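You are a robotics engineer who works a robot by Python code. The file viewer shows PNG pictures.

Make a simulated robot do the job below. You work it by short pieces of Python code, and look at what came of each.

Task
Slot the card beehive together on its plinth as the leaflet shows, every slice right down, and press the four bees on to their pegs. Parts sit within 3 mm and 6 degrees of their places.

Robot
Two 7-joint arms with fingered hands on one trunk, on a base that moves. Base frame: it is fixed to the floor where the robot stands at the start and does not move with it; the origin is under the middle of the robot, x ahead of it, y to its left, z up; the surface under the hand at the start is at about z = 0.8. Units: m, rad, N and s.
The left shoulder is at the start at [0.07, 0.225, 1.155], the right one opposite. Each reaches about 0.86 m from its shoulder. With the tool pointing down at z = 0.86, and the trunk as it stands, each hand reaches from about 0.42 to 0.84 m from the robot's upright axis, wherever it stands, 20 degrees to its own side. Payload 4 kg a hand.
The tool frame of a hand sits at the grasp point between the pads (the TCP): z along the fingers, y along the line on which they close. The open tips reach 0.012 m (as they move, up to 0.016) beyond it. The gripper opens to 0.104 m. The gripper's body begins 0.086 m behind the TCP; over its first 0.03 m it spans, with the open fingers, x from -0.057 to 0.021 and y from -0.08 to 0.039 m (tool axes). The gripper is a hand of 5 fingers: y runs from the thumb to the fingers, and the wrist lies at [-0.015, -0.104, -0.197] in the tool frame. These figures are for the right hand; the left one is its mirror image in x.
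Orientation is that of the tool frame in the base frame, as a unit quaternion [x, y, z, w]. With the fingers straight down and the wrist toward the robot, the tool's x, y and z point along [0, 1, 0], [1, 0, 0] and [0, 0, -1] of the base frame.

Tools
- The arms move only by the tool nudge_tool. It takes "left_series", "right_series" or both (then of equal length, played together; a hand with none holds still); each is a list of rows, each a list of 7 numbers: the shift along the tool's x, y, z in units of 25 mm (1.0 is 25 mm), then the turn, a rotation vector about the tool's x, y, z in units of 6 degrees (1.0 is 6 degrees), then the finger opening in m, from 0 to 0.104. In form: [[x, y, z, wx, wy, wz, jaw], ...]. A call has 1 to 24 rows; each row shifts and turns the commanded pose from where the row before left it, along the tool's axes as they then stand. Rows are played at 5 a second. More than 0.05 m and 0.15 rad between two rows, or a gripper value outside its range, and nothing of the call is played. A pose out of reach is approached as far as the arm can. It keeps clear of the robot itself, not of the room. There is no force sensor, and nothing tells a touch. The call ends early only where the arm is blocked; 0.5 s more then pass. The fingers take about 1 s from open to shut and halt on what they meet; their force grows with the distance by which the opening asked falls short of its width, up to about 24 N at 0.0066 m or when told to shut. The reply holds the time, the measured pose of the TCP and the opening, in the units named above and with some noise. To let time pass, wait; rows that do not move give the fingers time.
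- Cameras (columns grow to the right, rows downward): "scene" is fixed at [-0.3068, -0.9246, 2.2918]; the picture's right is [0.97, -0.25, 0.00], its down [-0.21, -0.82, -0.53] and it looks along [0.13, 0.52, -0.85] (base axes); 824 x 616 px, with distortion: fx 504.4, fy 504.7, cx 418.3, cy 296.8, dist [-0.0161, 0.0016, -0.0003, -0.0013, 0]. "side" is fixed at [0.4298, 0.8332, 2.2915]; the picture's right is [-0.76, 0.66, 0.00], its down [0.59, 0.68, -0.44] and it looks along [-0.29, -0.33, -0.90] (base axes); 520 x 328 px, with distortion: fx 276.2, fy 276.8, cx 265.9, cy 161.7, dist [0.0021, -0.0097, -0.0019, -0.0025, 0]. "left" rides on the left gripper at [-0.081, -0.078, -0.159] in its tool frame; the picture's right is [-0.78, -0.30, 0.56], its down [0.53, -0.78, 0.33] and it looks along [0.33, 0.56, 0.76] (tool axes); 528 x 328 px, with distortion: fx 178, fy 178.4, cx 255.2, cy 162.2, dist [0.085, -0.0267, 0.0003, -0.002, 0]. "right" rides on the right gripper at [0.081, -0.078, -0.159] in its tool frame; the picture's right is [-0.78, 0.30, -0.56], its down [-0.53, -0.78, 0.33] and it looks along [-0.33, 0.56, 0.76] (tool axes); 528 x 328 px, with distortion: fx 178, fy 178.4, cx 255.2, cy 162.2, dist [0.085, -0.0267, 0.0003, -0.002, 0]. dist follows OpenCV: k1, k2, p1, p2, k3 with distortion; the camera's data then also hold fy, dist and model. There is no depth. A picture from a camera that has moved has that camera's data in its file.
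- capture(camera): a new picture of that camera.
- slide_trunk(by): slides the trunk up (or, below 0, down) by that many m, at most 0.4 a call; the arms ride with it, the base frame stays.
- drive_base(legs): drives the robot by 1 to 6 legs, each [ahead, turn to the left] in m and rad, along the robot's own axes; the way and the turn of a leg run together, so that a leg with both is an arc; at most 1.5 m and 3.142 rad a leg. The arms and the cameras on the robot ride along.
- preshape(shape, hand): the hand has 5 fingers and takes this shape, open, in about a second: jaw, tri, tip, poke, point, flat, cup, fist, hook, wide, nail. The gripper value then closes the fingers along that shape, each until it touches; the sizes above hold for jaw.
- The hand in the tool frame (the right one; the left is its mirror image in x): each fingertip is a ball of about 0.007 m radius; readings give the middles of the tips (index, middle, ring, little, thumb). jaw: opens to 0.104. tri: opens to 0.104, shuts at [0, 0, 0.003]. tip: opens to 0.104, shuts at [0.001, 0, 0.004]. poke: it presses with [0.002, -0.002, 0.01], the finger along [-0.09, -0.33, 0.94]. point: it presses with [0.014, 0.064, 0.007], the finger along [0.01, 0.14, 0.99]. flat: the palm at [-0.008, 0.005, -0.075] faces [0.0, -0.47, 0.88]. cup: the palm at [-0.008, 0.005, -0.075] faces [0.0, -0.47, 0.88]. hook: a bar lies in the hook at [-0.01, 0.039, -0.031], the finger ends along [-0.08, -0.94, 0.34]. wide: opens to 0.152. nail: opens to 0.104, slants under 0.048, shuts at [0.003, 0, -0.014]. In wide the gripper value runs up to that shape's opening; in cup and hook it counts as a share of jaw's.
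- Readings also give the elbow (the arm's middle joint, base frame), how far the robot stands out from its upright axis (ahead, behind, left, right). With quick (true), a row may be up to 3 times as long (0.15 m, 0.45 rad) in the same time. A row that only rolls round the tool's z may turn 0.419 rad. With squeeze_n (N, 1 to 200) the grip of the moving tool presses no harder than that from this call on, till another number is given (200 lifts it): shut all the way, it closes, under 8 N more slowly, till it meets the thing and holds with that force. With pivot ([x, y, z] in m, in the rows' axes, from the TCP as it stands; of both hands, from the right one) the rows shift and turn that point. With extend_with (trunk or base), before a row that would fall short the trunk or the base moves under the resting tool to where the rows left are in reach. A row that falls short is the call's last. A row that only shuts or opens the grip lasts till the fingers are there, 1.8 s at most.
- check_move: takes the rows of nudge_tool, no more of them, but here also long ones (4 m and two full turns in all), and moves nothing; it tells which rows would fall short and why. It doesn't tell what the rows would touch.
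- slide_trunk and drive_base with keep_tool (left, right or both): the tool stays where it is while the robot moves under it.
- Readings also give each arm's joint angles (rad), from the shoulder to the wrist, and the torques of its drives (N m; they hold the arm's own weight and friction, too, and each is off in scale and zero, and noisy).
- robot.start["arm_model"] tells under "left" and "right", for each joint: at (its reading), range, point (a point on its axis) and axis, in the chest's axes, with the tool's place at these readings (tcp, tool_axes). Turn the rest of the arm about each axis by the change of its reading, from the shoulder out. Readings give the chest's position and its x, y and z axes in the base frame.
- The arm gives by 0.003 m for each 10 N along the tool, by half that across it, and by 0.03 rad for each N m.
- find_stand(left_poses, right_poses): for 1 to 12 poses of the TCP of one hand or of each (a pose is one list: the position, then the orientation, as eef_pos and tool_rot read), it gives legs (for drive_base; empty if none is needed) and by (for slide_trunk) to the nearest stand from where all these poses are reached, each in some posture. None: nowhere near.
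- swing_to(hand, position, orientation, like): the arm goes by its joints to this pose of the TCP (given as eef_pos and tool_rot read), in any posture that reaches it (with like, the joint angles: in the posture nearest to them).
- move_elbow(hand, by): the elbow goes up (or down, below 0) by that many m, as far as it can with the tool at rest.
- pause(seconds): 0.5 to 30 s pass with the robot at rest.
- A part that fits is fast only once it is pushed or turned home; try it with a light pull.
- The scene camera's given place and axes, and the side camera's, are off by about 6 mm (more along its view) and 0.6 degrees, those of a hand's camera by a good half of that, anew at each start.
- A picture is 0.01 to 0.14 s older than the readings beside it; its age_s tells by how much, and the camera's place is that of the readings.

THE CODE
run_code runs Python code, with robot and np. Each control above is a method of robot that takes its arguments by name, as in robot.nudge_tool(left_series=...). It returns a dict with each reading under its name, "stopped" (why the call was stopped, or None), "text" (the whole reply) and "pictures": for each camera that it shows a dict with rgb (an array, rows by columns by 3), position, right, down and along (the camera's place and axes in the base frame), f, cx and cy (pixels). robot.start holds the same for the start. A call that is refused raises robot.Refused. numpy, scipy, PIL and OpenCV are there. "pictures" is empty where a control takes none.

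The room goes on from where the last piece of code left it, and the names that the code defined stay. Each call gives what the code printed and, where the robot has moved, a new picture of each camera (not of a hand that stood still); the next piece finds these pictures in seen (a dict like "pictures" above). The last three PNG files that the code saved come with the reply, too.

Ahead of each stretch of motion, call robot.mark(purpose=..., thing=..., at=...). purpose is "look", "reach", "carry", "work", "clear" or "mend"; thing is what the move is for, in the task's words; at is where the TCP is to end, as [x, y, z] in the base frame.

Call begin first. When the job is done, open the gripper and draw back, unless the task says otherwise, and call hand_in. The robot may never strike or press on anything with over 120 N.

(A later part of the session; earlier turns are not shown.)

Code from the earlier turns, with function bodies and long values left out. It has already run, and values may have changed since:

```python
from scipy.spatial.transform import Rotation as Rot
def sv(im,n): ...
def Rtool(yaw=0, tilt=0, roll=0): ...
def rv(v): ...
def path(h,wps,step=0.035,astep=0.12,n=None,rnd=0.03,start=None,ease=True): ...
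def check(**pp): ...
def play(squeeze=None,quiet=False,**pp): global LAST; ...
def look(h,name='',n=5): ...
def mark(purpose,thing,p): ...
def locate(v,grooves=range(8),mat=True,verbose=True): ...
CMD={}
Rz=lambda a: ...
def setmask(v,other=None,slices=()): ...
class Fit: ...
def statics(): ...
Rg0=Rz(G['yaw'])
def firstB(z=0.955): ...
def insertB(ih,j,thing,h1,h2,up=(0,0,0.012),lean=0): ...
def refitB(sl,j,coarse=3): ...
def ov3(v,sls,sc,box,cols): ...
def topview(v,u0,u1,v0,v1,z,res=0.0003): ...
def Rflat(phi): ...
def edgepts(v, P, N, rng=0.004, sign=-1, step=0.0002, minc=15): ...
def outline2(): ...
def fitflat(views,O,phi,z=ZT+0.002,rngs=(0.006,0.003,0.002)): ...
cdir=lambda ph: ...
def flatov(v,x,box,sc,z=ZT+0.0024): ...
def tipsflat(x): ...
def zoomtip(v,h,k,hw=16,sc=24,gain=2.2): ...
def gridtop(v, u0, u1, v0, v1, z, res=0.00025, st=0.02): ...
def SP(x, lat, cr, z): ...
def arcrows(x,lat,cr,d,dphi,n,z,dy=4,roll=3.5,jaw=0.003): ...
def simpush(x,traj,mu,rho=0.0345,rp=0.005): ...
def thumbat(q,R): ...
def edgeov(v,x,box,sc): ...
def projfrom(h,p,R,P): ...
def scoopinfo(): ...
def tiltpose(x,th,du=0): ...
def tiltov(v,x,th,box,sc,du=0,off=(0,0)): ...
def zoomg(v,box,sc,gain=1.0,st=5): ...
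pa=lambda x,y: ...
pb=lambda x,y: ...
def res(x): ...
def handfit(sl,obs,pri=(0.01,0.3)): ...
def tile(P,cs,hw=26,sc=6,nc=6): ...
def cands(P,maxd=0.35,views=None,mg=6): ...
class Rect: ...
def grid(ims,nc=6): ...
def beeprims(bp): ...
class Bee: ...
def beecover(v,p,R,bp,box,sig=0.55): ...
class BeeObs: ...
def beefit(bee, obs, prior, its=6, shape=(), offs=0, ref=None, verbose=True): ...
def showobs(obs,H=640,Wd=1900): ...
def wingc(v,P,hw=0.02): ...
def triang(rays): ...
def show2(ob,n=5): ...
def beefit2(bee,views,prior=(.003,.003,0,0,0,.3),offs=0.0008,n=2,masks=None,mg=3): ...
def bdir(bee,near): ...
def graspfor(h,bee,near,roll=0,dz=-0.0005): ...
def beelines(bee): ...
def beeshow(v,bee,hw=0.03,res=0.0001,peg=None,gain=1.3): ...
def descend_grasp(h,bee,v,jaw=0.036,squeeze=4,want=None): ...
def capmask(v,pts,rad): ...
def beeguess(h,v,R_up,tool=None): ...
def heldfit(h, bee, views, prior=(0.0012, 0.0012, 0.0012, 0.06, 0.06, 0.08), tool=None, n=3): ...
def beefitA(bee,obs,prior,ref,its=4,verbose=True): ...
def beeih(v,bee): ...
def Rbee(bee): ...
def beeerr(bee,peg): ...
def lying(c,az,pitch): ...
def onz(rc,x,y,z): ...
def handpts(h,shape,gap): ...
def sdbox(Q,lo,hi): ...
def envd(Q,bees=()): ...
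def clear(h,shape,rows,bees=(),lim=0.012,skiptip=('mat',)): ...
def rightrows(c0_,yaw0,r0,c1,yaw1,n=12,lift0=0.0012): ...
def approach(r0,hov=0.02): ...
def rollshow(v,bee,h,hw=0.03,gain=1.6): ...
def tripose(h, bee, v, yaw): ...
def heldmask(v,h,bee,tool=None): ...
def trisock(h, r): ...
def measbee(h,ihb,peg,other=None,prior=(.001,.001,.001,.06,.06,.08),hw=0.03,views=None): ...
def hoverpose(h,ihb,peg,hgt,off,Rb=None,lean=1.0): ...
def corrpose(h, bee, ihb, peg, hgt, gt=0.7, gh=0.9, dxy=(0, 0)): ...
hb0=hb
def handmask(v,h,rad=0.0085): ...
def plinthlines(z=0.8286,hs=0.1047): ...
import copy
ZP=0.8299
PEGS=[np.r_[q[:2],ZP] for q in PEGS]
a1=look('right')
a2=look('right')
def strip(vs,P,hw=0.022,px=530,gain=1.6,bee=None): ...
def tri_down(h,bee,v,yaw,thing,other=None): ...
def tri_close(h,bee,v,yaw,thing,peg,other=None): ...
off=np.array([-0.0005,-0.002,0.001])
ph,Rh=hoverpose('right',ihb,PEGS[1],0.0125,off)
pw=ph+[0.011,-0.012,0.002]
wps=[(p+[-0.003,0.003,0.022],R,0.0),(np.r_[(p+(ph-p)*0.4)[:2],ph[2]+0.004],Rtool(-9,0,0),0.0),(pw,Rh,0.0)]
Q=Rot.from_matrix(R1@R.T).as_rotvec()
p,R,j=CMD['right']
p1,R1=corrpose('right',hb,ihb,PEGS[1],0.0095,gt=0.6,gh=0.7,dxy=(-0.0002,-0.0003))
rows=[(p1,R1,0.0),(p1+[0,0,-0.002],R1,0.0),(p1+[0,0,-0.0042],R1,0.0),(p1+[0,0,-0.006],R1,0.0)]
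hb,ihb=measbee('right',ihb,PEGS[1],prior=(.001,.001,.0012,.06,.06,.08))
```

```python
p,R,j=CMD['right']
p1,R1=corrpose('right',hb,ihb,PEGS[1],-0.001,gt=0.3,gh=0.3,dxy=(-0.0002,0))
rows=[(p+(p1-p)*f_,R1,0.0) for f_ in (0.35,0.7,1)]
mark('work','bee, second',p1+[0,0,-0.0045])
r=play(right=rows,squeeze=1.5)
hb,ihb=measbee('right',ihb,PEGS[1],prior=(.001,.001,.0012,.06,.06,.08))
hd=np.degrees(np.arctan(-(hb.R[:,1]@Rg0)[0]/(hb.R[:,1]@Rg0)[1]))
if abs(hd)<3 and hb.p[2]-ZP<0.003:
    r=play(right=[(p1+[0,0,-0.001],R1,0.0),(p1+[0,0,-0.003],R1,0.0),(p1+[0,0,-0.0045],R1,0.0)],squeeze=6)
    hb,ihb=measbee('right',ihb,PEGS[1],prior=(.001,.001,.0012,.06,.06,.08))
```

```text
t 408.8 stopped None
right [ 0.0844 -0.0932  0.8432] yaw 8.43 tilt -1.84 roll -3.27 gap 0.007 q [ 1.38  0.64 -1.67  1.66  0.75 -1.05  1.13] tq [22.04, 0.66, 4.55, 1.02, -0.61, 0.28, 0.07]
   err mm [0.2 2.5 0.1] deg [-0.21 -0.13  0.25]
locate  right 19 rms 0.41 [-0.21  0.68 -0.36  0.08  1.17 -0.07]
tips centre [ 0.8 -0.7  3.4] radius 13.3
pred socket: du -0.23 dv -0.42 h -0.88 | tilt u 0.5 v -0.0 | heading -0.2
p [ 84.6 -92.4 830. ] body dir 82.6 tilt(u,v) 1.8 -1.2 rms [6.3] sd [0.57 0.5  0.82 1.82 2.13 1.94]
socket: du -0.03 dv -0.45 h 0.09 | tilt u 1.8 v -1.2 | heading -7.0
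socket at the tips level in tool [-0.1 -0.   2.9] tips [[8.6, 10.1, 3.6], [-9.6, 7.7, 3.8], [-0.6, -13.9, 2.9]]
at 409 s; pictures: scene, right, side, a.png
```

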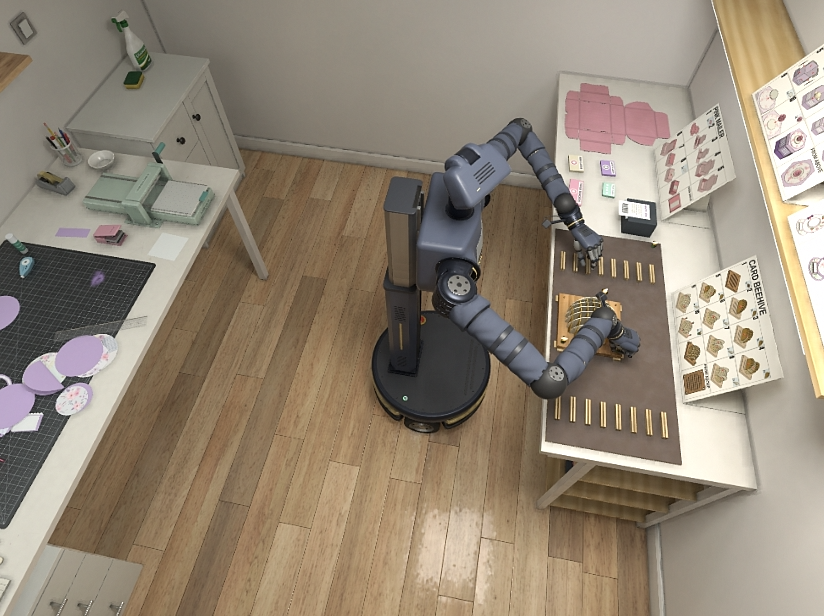

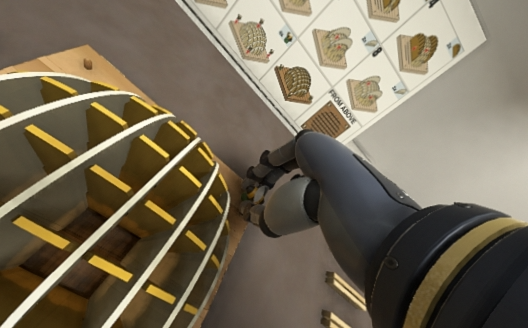

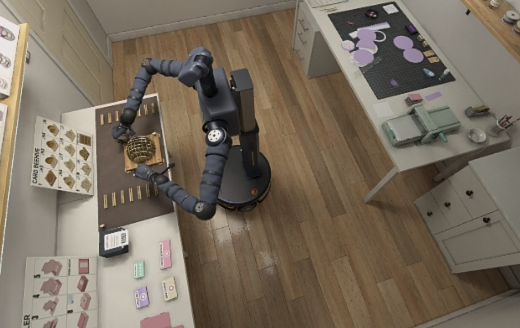

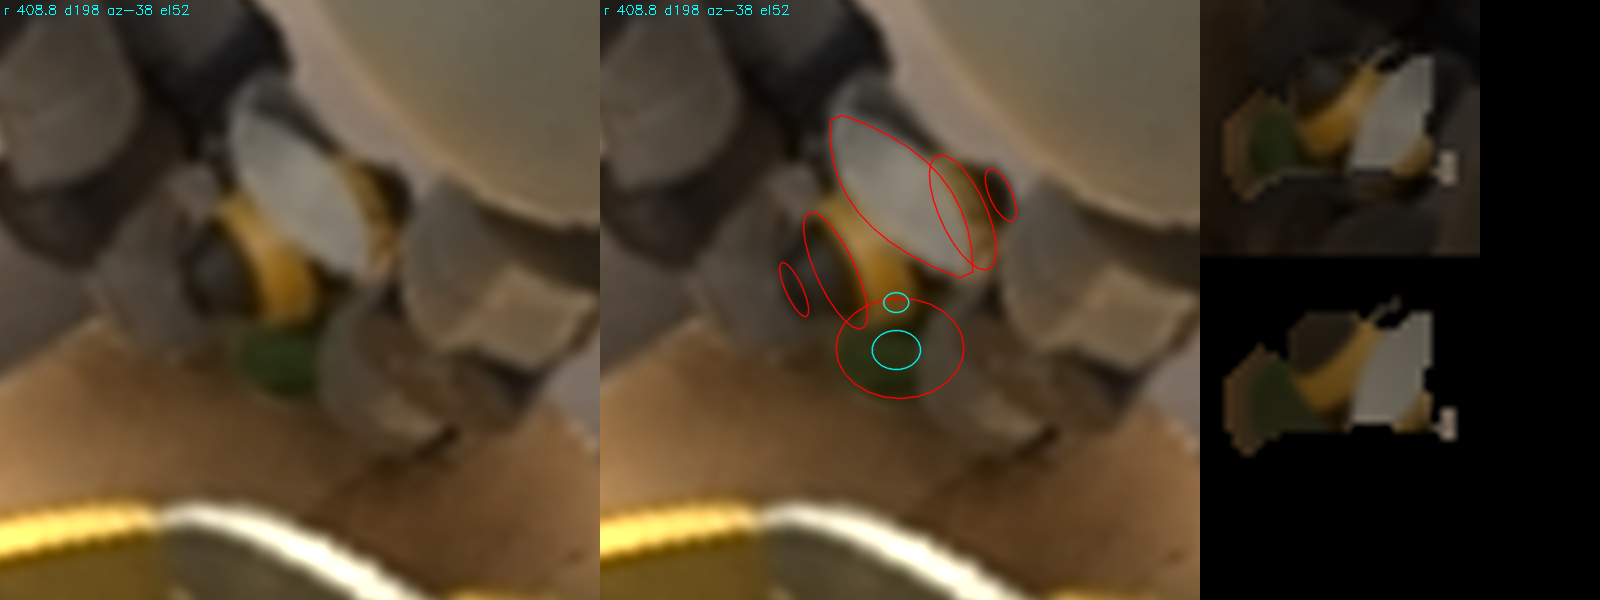

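```python
def twist(h,bee,ang,dz=0.0,n=2):
    p,R,j=CMD[h]; pr,Rr=bee.views[0].tool(); c=bee.p+(p-pr); out=[]
    for k in range(1,n+1):
        Q=Rz(np.radians(ang*k/n)); out.append((c+Q@(p-c)+[0,0,dz*min(1,2*k/n)],Q@R,0.0))
    return out
rows=twist('right',hb,8.0,dz=0.0012,n=3)
mark('work','bee, second',rows[-1][0])
r=play(right=rows,squeeze=1.5)
hb,ihb=measbee('right',ihb,PEGS[1],prior=(.001,.001,.0012,.05,.05,.2))
```

```text
t 409.6 stopped None
right [ 0.0843 -0.0933  0.8437] yaw 16.10 tilt -1.77 roll -3.21 gap 0.0071 q [ 1.39  0.67 -1.68  1.66  0.81 -0.95  0.97] tq [24.4, 0.7, 5.35, 0.94, -0.5, 0.34, 0.08]
   err mm [ 0.1  2.4 -0.6] deg [-0.15 -0.07 -0.08]
locate  right 13 rms 0.42 [ 0.12 -0.   -0.26 -0.46  0.71  0.24]
tips centre [ 0.8 -0.7  3.4] radius 13.3
pred socket: du -0.47 dv -1.79 h 0.48 | tilt u 1.9 v -0.8 | heading 0.8
p [ 83.8 -94.  830.3] body dir 85.1 tilt(u,v) 2.8 0.5 rms [6.7] sd [0.62 0.43 0.83 1.74 1.83 1.97]
socket: du -0.83 dv -2.00 h 0.36 | tilt u 2.8 v 0.5 | heading -4.5
socket at the tips level in tool [-0.1 -0.2  3. ] tips [[8.6, 10.1, 3.6], [-9.6, 7.7, 3.8], [-0.6, -13.9, 2.9]]
at 410 s; pictures: scene, right, side, a.png
```

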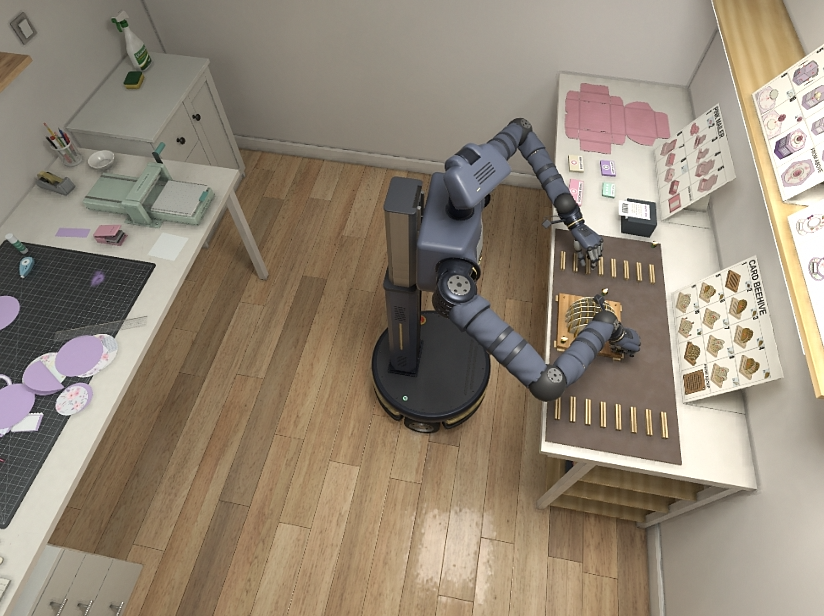

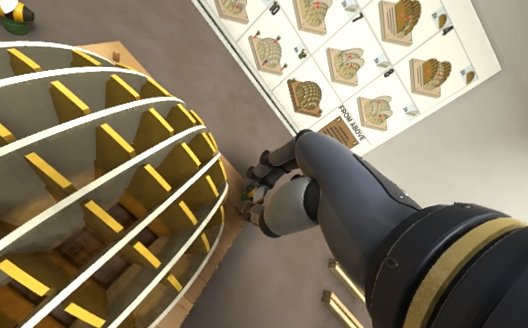

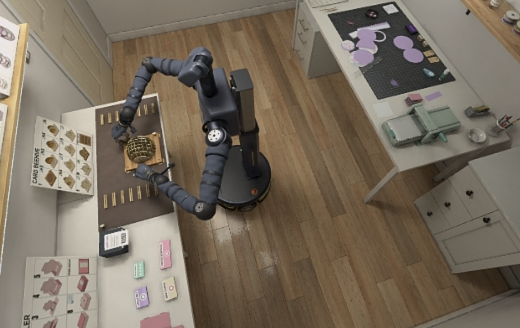

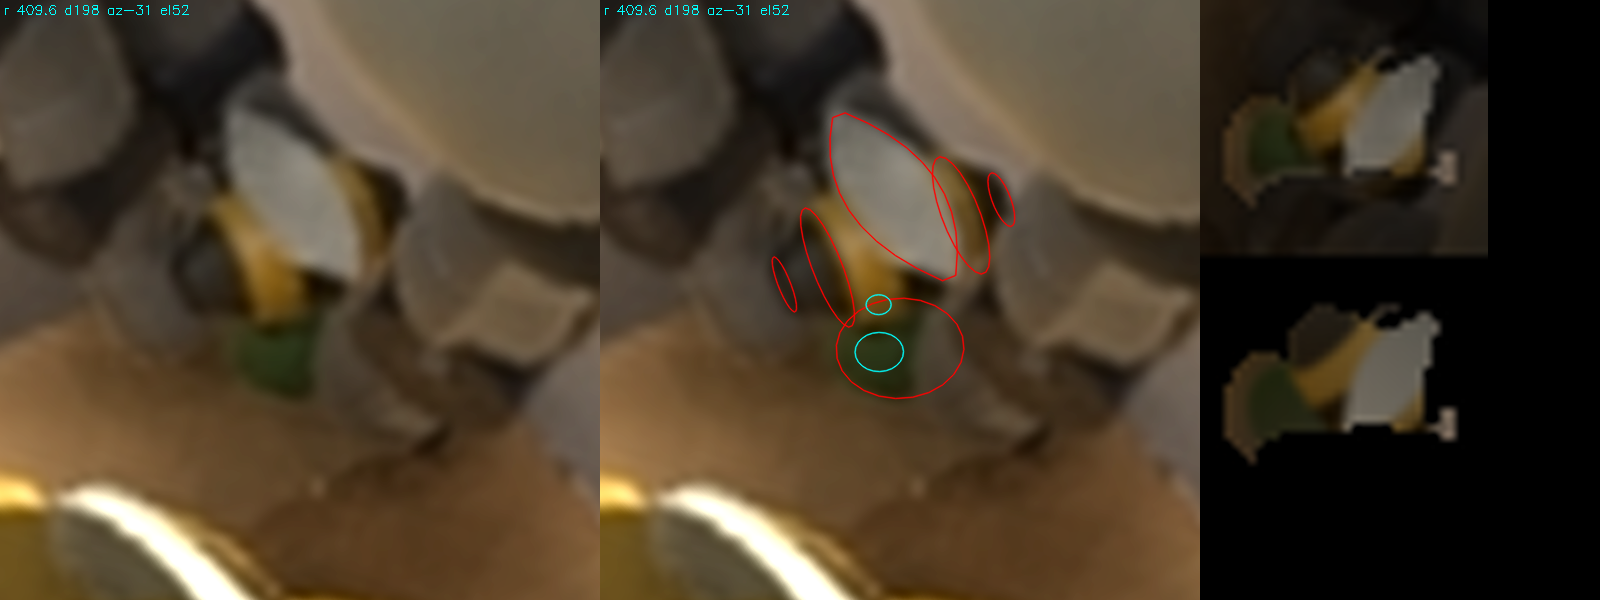

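```python
def headfit(v,h,peg,y0,verbose=False,held=True):
    bb=Bee(peg.copy(),y0)
    for k in range(3):
        ob=[BeeObs(v,bb,mg=3,mask=heldmask(v,h,bb) if held else handmask(v,h))]; beefit(bb,ob,(.002,.002,0,0,0,.3),its=5,verbose=False)
    d=(bb.p-peg)*1e3; y=bb.R[:,1]@Rg0
    print('t %.1f du %.2f dv %.2f heading %.1f rms %.1f'%(v.r['time_s'],d[0],d[1],np.degrees(np.arctan(-y[0]/y[1])),np.sqrt((ob[0].e**2).mean()))); return bb
for v in (a1,a2,hb0.views[0]): headfit(v,'right',PEGS[0],2)
vs_=[]
for k in range(3):
    v=look('right'); setmask(v,slices=statics()); locate(v); vs_.append(v); bb=headfit(v,'right',PEGS[1],-4)
sv(np.vstack([beeshow(v,bb,hw=0.025,res=0.0000625,peg=PEGS[1],gain=1.8)]),'a.png')
```

```text
t 394.7 du -0.39 dv -0.39 heading 4.3 rms 7.0
t 395.6 du -0.31 dv -0.52 heading 4.8 rms 5.5
t 389.3 du -0.66 dv -0.31 heading 3.5 rms 7.8
locate  right 13 rms 0.42 [ 0.12 -0.   -0.26 -0.46  0.71  0.23]
t 409.6 du 0.49 dv -1.92 heading -2.6 rms 6.8
locate  right 13 rms 0.42 [ 0.12 -0.   -0.26 -0.46  0.71  0.23]
t 409.6 du 0.50 dv -1.99 heading -3.3 rms 6.9
locate  right 13 rms 0.42 [ 0.12 -0.   -0.26 -0.46  0.72  0.23]
t 409.6 du 0.49 dv -1.95 heading -3.0 rms 6.8
at 410 s; pictures: a.png
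```

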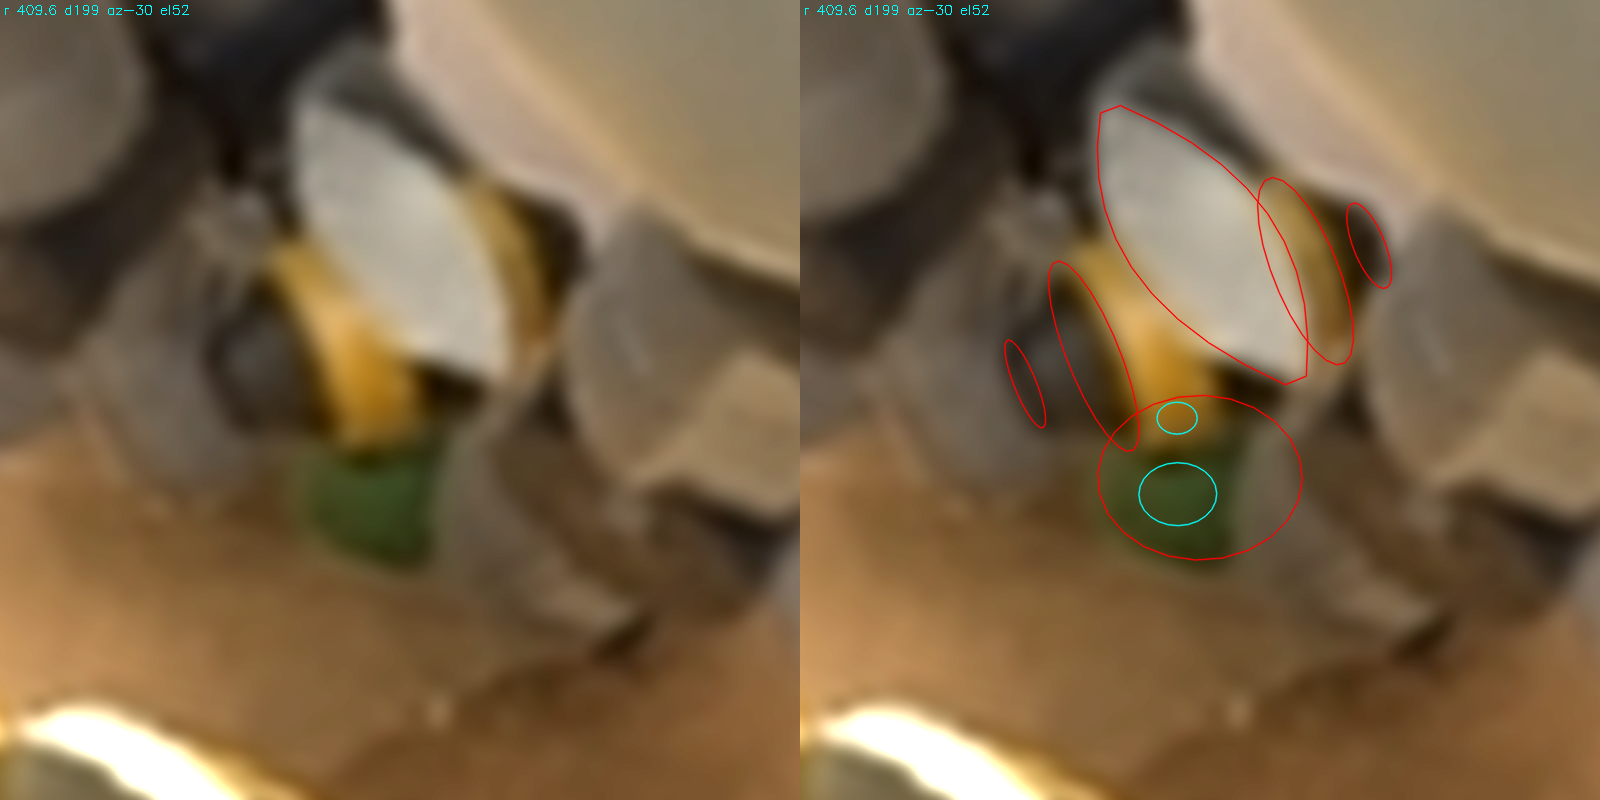

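```python
hbx=copy.copy(hb); hbx.p=hb.p.copy()
rows=twist('right',hb,4.5,dz=0.0,n=2)
mark('work','bee, second',rows[-1][0])
r=play(right=rows,squeeze=1.5)
for k in range(2):
    v=look('right'); setmask(v,slices=statics()); locate(v); bb=headfit(v,'right',PEGS[1],-2)
hb,ihb=measbee('right',ihb,PEGS[1],prior=(.001,.001,.0012,.03,.03,.2),views=[v])
```

```text
t 410.3 stopped None
right [ 0.0834 -0.0944  0.8446] yaw 20.73 tilt -1.64 roll -3.44 gap 0.0071 q [ 1.43  0.68 -1.72  1.66  0.88 -0.88  0.88] tq [23.58, 0.15, 5.31, 0.06, -0.59, 0.41, -0.03]
   err mm [-0.8  1.2  0.3] deg [-0.41 -0.05  0.04]
locate  right 14 rms 0.74 [ 0.33  1.32 -0.57 -0.18  0.22 -0.64]
t 410.3 du 0.80 dv -1.74 heading 1.9 rms 6.5
locate  right 14 rms 0.75 [ 0.33  1.3  -0.56 -0.18  0.22 -0.63]
t 410.3 du 0.82 dv -1.75 heading 2.0 rms 6.4
tips centre [ 0.8 -0.7  3.4] radius 13.3
pred socket: du -1.23 dv -1.66 h 1.26 | tilt u 2.8 v 0.9 | heading 0.1
p [ 83.3 -93.7 831.1] body dir 89.9 tilt(u,v) 3.3 0.9 rms [6.0] sd [0.6  0.36 0.75 1.34 1.37 1.77]
socket: du -1.33 dv -1.70 h 1.19 | tilt u 3.3 v 1.0 | heading 0.3
socket at the tips level in tool [-0.1 -0.2  3.1] tips [[8.6, 10.1, 3.6], [-9.6, 7.7, 3.8], [-0.6, -13.9, 2.9]]
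at 410 s; pictures: scene, right, side, a.png
```

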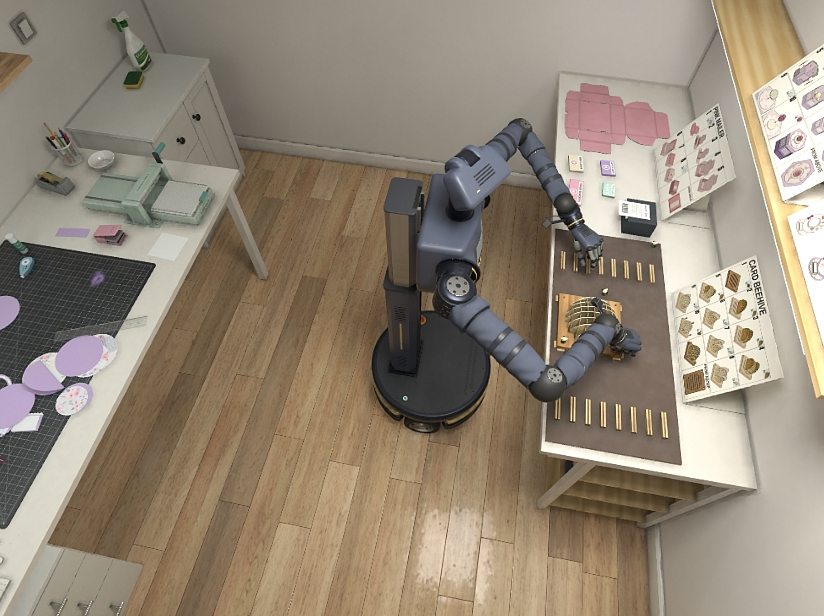

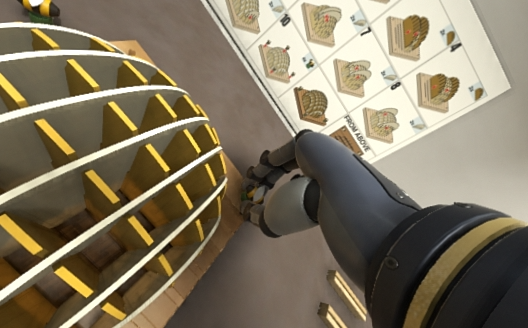

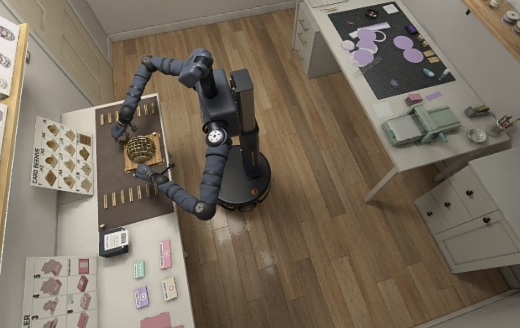

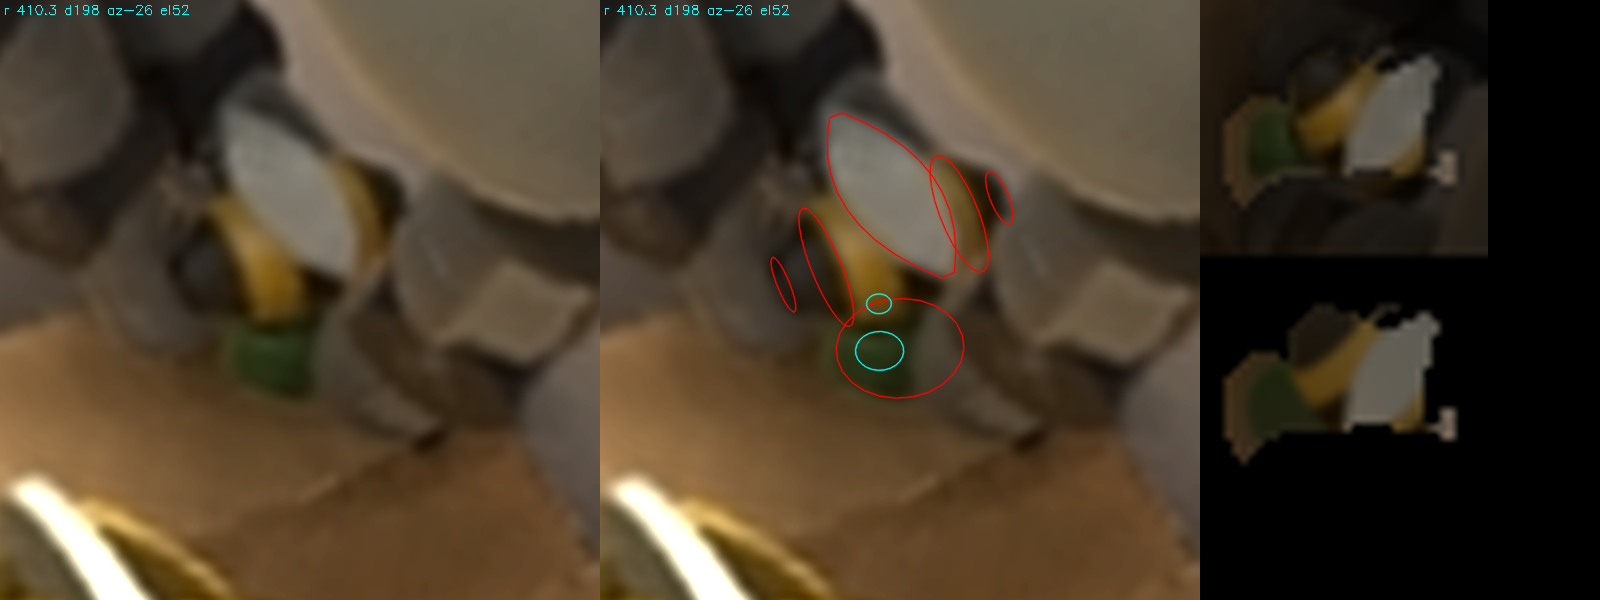

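```python
p,R,j=CMD['right']; p1=p+[0.0005,0.0006,0]
rows=[(p1,R,0.0),(p1+[0,0,-0.002],R,0.0),(p1+[0,0,-0.0042],R,0.0),(p1+[0,0,-0.0062],R,0.0)]
mark('work','bee, second',rows[-1][0])
r=play(right=rows,squeeze=6)
for k in range(2):
    v=look('right'); setmask(v,slices=statics()); locate(v); bb=headfit(v,'right',PEGS[1],0)
hb,ihb=measbee('right',ihb,PEGS[1],prior=(.001,.001,.0012,.03,.03,.2),views=[v]); vpress=v
```

```text
t 411.4 stopped None
right [ 0.0837 -0.0927  0.8417] yaw 20.81 tilt -1.80 roll -3.28 gap 0.0073 q [ 1.42  0.68 -1.72  1.65  0.87 -0.87  0.88] tq [19.39, -0.24, 3.16, -0.19, -0.06, 0.23, -0.03]
   err mm [-1.   2.4  3.6] deg [-0.2  -0.14  0.12]
locate  right 13 rms 0.48 [ 0.2   1.17 -0.43  0.05 -0.13 -0.69]
t 411.4 du -0.14 dv 0.24 heading -1.7 rms 6.3
locate  right 13 rms 0.48 [ 0.2   1.17 -0.43  0.05 -0.12 -0.68]
t 411.4 du -0.13 dv 0.24 heading -1.7 rms 6.3
tips centre [ 0.9 -0.8  2.7] radius 12.2
pred socket: du -0.95 dv 0.07 h -0.46 | tilt u 3.2 v 0.7 | heading 0.4
p [ 84.  -92.3 829.6] body dir 86.5 tilt(u,v) 2.1 1.2 rms [6.5] sd [0.63 0.39 0.83 1.51 1.54 2.26]
socket: du -0.66 dv -0.35 h -0.28 | tilt u 2.1 v 1.2 | heading -3.0
socket at the tips level in tool [-0.5 -0.2  2.9] tips [[8.5, 8.7, 3.7], [-9.4, 5.7, 2.7], [-0.2, -13.0, 1.6]]
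at 411 s; pictures: scene, side, a.png
```

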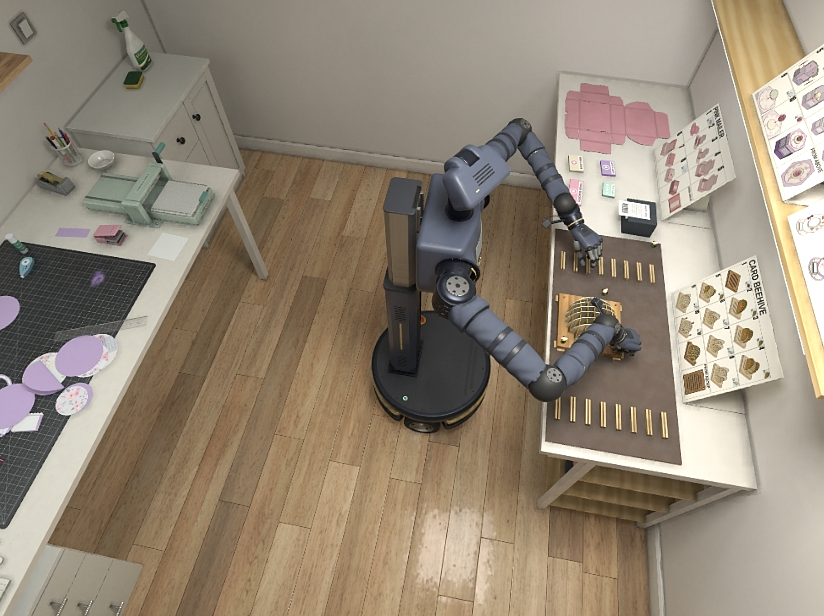

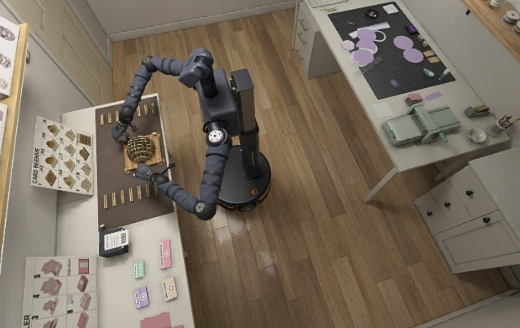

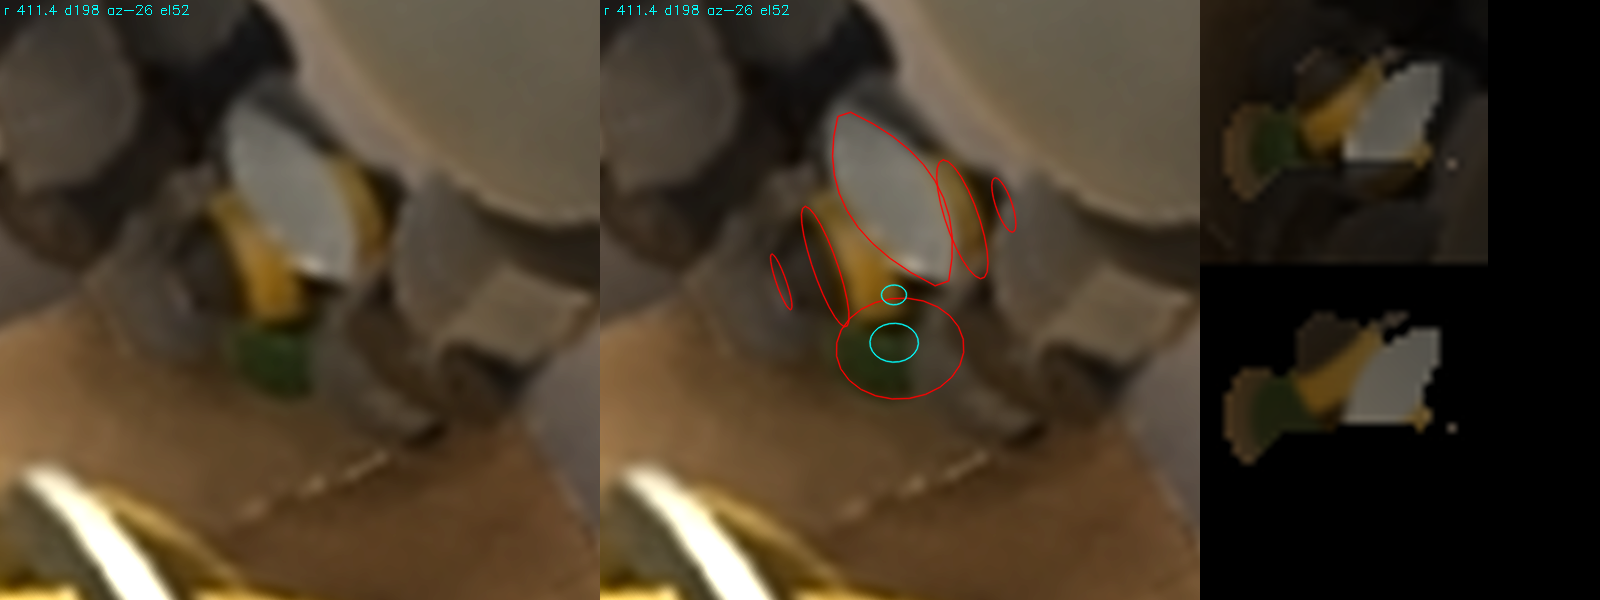

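```python
p,R,j=CMD['right']
rows=[(p+[0,0,0.0035],R,0.0),(p+[0,0,0.0065],R,0.0),(p+[0,0,0.0092],R,0.0)]
mark('work','bee, second',rows[-1][0])
r=play(right=rows,squeeze=1.5)
for k in range(1):
    v=look('right'); setmask(v,slices=statics()); locate(v); bb=headfit(v,'right',PEGS[1],-2)
print(np.array(v.r['right_fingertips'])[[0,1,4]]*1e3, v.tool()[0], vpress.tool()[0])
s1_=Bee(PEGS[1].copy(),-2.5)
sv(strip([vpress,v],s1_.p+[0,0,0.01],px=800,bee=s1_,gain=1.8),'a.png'); vpull=v
```

```text
t 412.5 stopped None
right [ 0.0845 -0.092   0.8466] yaw 20.88 tilt -1.55 roll -3.36 gap 0.0072 q [ 1.43  0.68 -1.72  1.66  0.88 -0.88  0.87] tq [24.09, 0.42, 5.09, 0.4, -0.62, 0.49, 0.03]
   err mm [-0.2  3.1 -0.7] deg [-0.37  0.06  0.2 ]
locate  right 14 rms 0.34 [ 0.29  0.46 -0.09 -0.09  0.09 -0.21]
t 412.5 du 3.63 dv -2.14 heading 0.5 rms 5.7
[[  9.5   9.3   3.6]
 [ -8.1   6.8   4.1]
 [  0.  -14.1   3.4]] [ 0.0848 -0.0921  0.8467] [ 0.0843 -0.0915  0.8422]
at 412 s; pictures: scene, right, side, a.png
```

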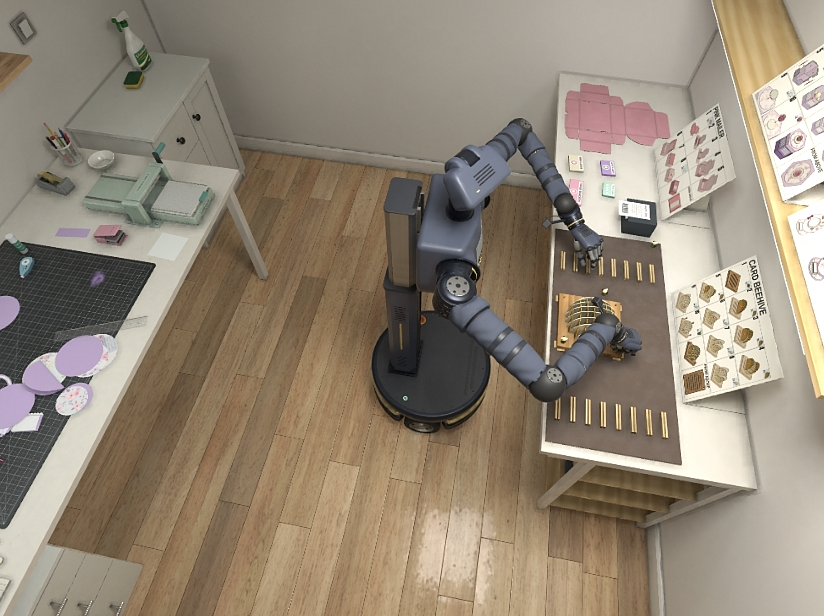

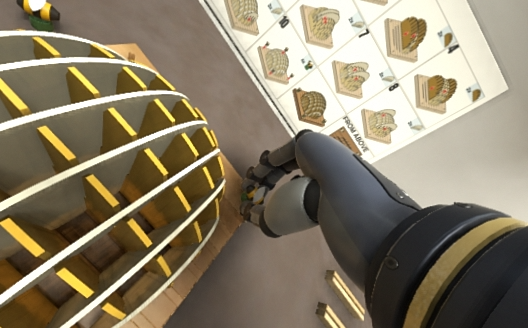

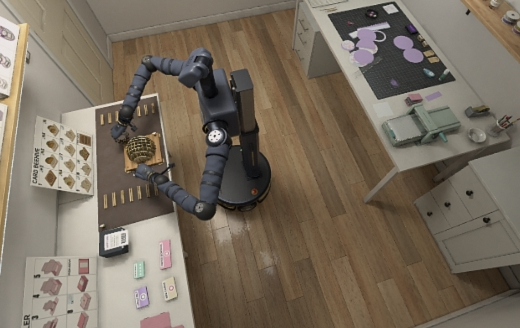

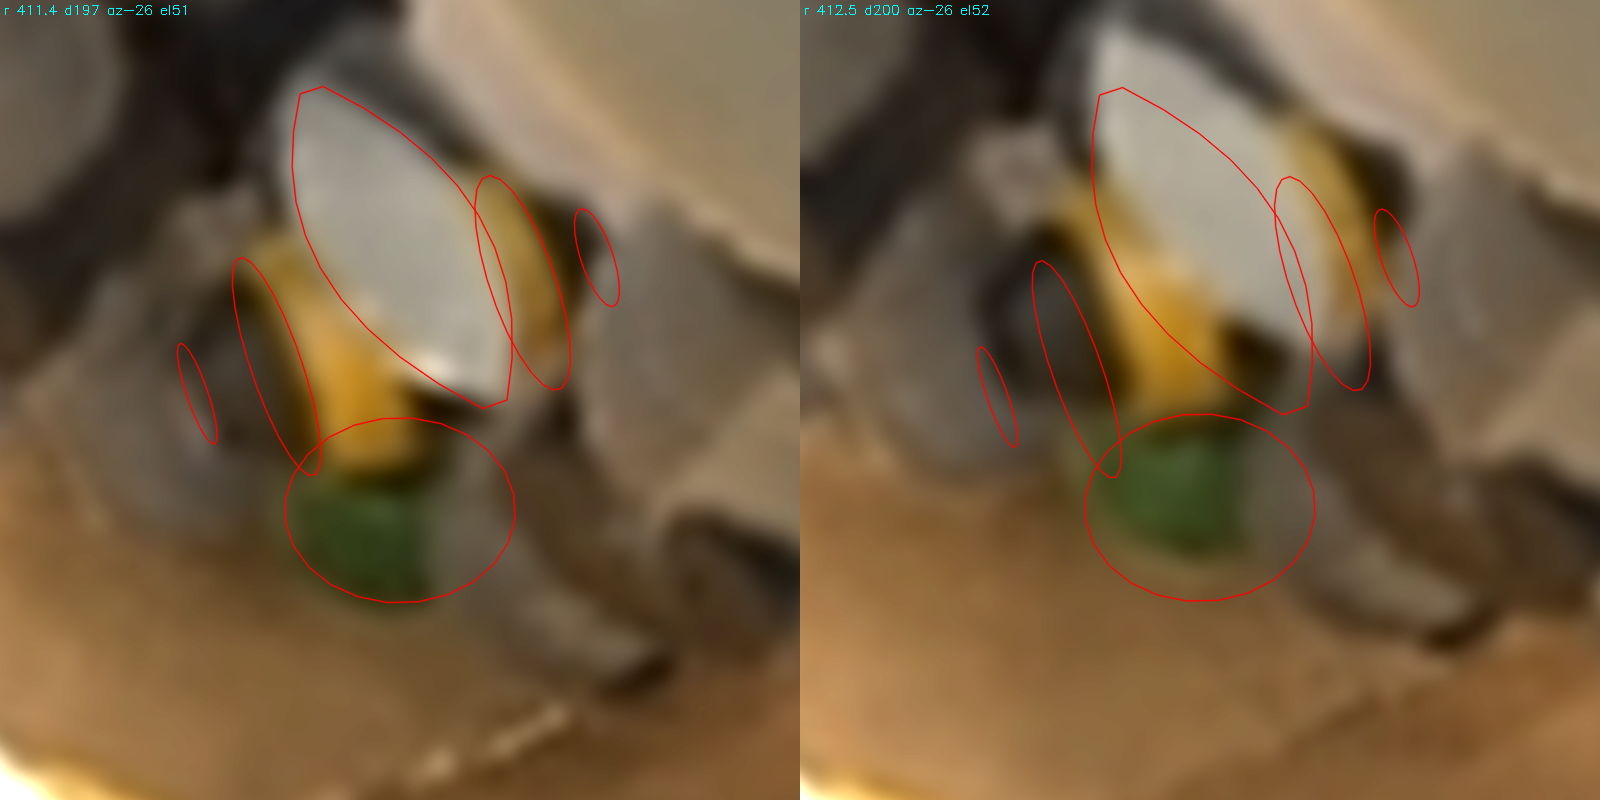

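```python
p,R,j=CMD['right']
rows=[(p+[0,0,0.004],R,0.0),(p+[0,0,0.008],R,0.0),(p+[0,0,0.0105],R,0.0)]
mark('mend','bee, second',rows[-1][0])
r=play(right=rows,squeeze=1.5)
ihb2=(ihb[0]+[0,0,0.0005],ihb[1])
hb,ihb=measbee('right',ihb2,PEGS[1],prior=(.001,.001,.0006,.05,.05,.1))
```

```text
t 413.5 stopped None
right [ 0.0848 -0.0923  0.858 ] yaw 20.89 tilt -1.71 roll -3.36 gap 0.0072 q [ 1.45  0.69 -1.7   1.67  0.9  -0.9   0.87] tq [24.76, 1.18, 5.25, 0.69, -0.55, 0.33, 0.02]
   err mm [0.1 2.8 0.2] deg [-0.3  -0.09  0.2 ]
locate  right 15 rms 0.43 [ 0.3   0.91 -0.35 -0.07  0.17 -0.45]
tips centre [ 1.7 -1.4  3.9] radius 12.8
pred socket: du -0.19 dv -0.80 h 14.22 | tilt u 2.2 v 1.3 | heading -3.0
p [ 84.8 -93.1 844.1] body dir 86.1 tilt(u,v) -0.0 0.9 rms [6.7] sd [0.48 0.32 0.53 1.68 1.94 2.  ]
socket: du 0.16 dv -1.14 h 14.15 | tilt u -0.0 v 0.9 | heading -3.5
socket at the tips level in tool [-0.8 -0.4  3.5] tips [[8.3, 9.6, 4.2], [-8.1, 6.8, 4.1], [0.0, -14.1, 3.4]]
at 414 s; pictures: scene, right, side, a.png
```

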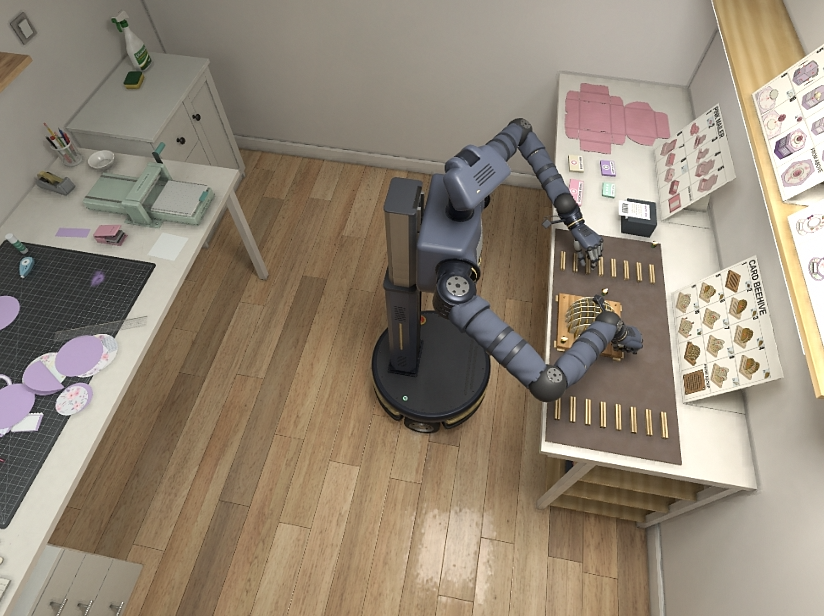

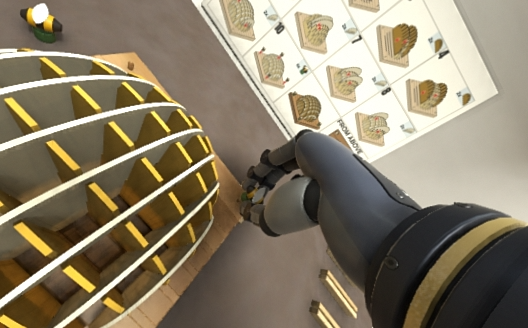

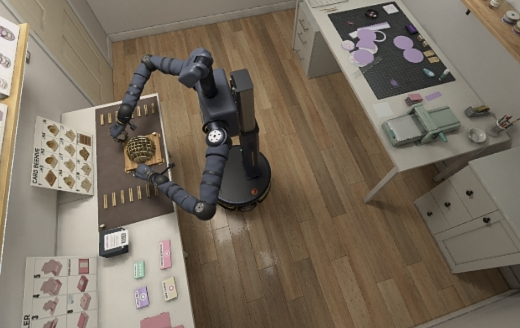

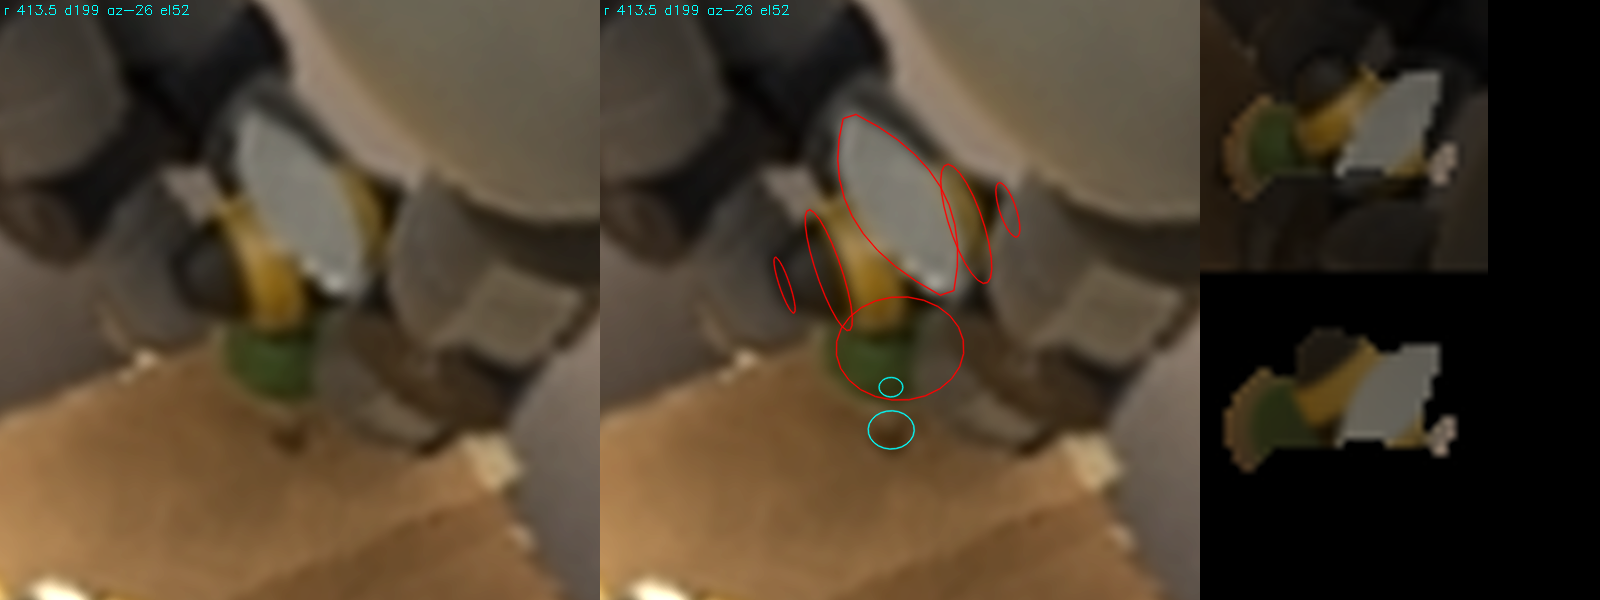

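```python
p,R,j=CMD['right']
p1,R1=corrpose('right',hb,ihb,PEGS[1],0.011,gt=0.3,gh=1.0,dxy=(0,-0.0005))
rows=[(p1,R1,0.0)]+[(p1+[0,0,-d],R1,0.0) for d in (0.0025,0.005,0.0075,0.0098)]
mark('mend','bee, second',rows[-1][0])
r=play(right=rows,squeeze=1.5)
hb,ihb=measbee('right',ihb,PEGS[1],prior=(.001,.001,.001,.04,.04,.15)); bb=headfit(hb.views[0],'right',PEGS[1],0)
hd=np.degrees(np.arctan(-(hb.R[:,1]@Rg0)[0]/(hb.R[:,1]@Rg0)[1]))
if abs(hd)<3 and hb.p[2]-ZP<0.003:
    p1,R1,j=CMD['right']; mark('work','bee, second',p1+[0,0,-0.0085])
    r=play(right=[(p1+[0,0,-0.001],R1,0.0),(p1+[0,0,-0.004],R1,0.0),(p1+[0,0,-0.007],R1,0.0),(p1+[0,0,-0.0085],R1,0.0)],squeeze=8)
    hb,ihb=measbee('right',ihb,PEGS[1],prior=(.001,.001,.0012,.04,.04,.15)); vpress=hb.views[0]; bb=headfit(vpress,'right',PEGS[1],0)
```

```text
t 414.8 stopped None
right [ 0.0843 -0.0929  0.844 ] yaw 24.45 tilt -1.77 roll -2.93 gap 0.0071 q [ 1.42  0.69 -1.71  1.64  0.92 -0.83  0.79] tq [23.82, -0.16, 5.51, 0.23, -0.71, 0.52, 0.15]
   err mm [-0.2  1.6 -0.9] deg [-0.14 -0.01  0.28]
locate  right 15 rms 0.44 [ 0.11  0.35 -0.25 -0.21  0.37 -0.03]
tips centre [ 1.7 -1.4  3.9] radius 12.8
pred socket: du 0.49 dv -0.87 h 0.87 | tilt u 0.0 v 0.5 | heading 0.0
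p [ 85.1 -92.8 830.7] body dir -89.4 tilt(u,v) 0.3 0.5 rms [6.0] sd [0.61 0.35 0.74 1.7  1.8  2.02]
socket: du 0.48 dv -0.85 h 0.76 | tilt u 0.3 v 0.5 | heading 1.1
socket at the tips level in tool [-0.8 -0.4  3.6] tips [[8.3, 9.6, 4.2], [-8.1, 6.8, 4.1], [0.0, -14.1, 3.4]]
t 414.8 du 1.23 dv -0.87 heading 1.6 rms 6.0
t 416.0 stopped None
right [ 0.0846 -0.0924  0.8423] yaw 24.30 tilt -2.02 roll -3.01 gap 0.0055 q [ 1.41  0.69 -1.71  1.64  0.92 -0.83  0.79] tq [17.25, -0.73, 2.88, -0.1, 0.07, 0.17, -0.1]
   err mm [0.1 2.1 5.9] deg [-0.11 -0.26  0.12]
locate  right 14 rms 0.42 [ 0.23  1.26 -0.37  0.02 -0.15 -0.7 ]
tips centre [ 1.6 -1.2  3.8] radius 11.9
pred socket: du 0.23 dv -0.77 h -1.12 | tilt u 0.1 v 0.5 | heading 1.0
p [ 85.3 -92.2 829.1] body dir -86.0 tilt(u,v) 0.5 1.0 rms [5.5] sd [0.67 0.41 0.85 1.79 1.83 2.44]
socket: du 0.66 dv -0.26 h -0.80 | tilt u 0.5 v 1.0 | heading 4.4
socket at the tips level in tool [-0.5  0.3  3.3] tips [[9.2, 8.0, 3.8], [-8.2, 5.6, 4.9], [0.5, -13.1, 2.7]]
t 416.0 du 0.29 dv 0.49 heading 5.9 rms 5.4
at 416 s; pictures: scene, right, side, a.png
```

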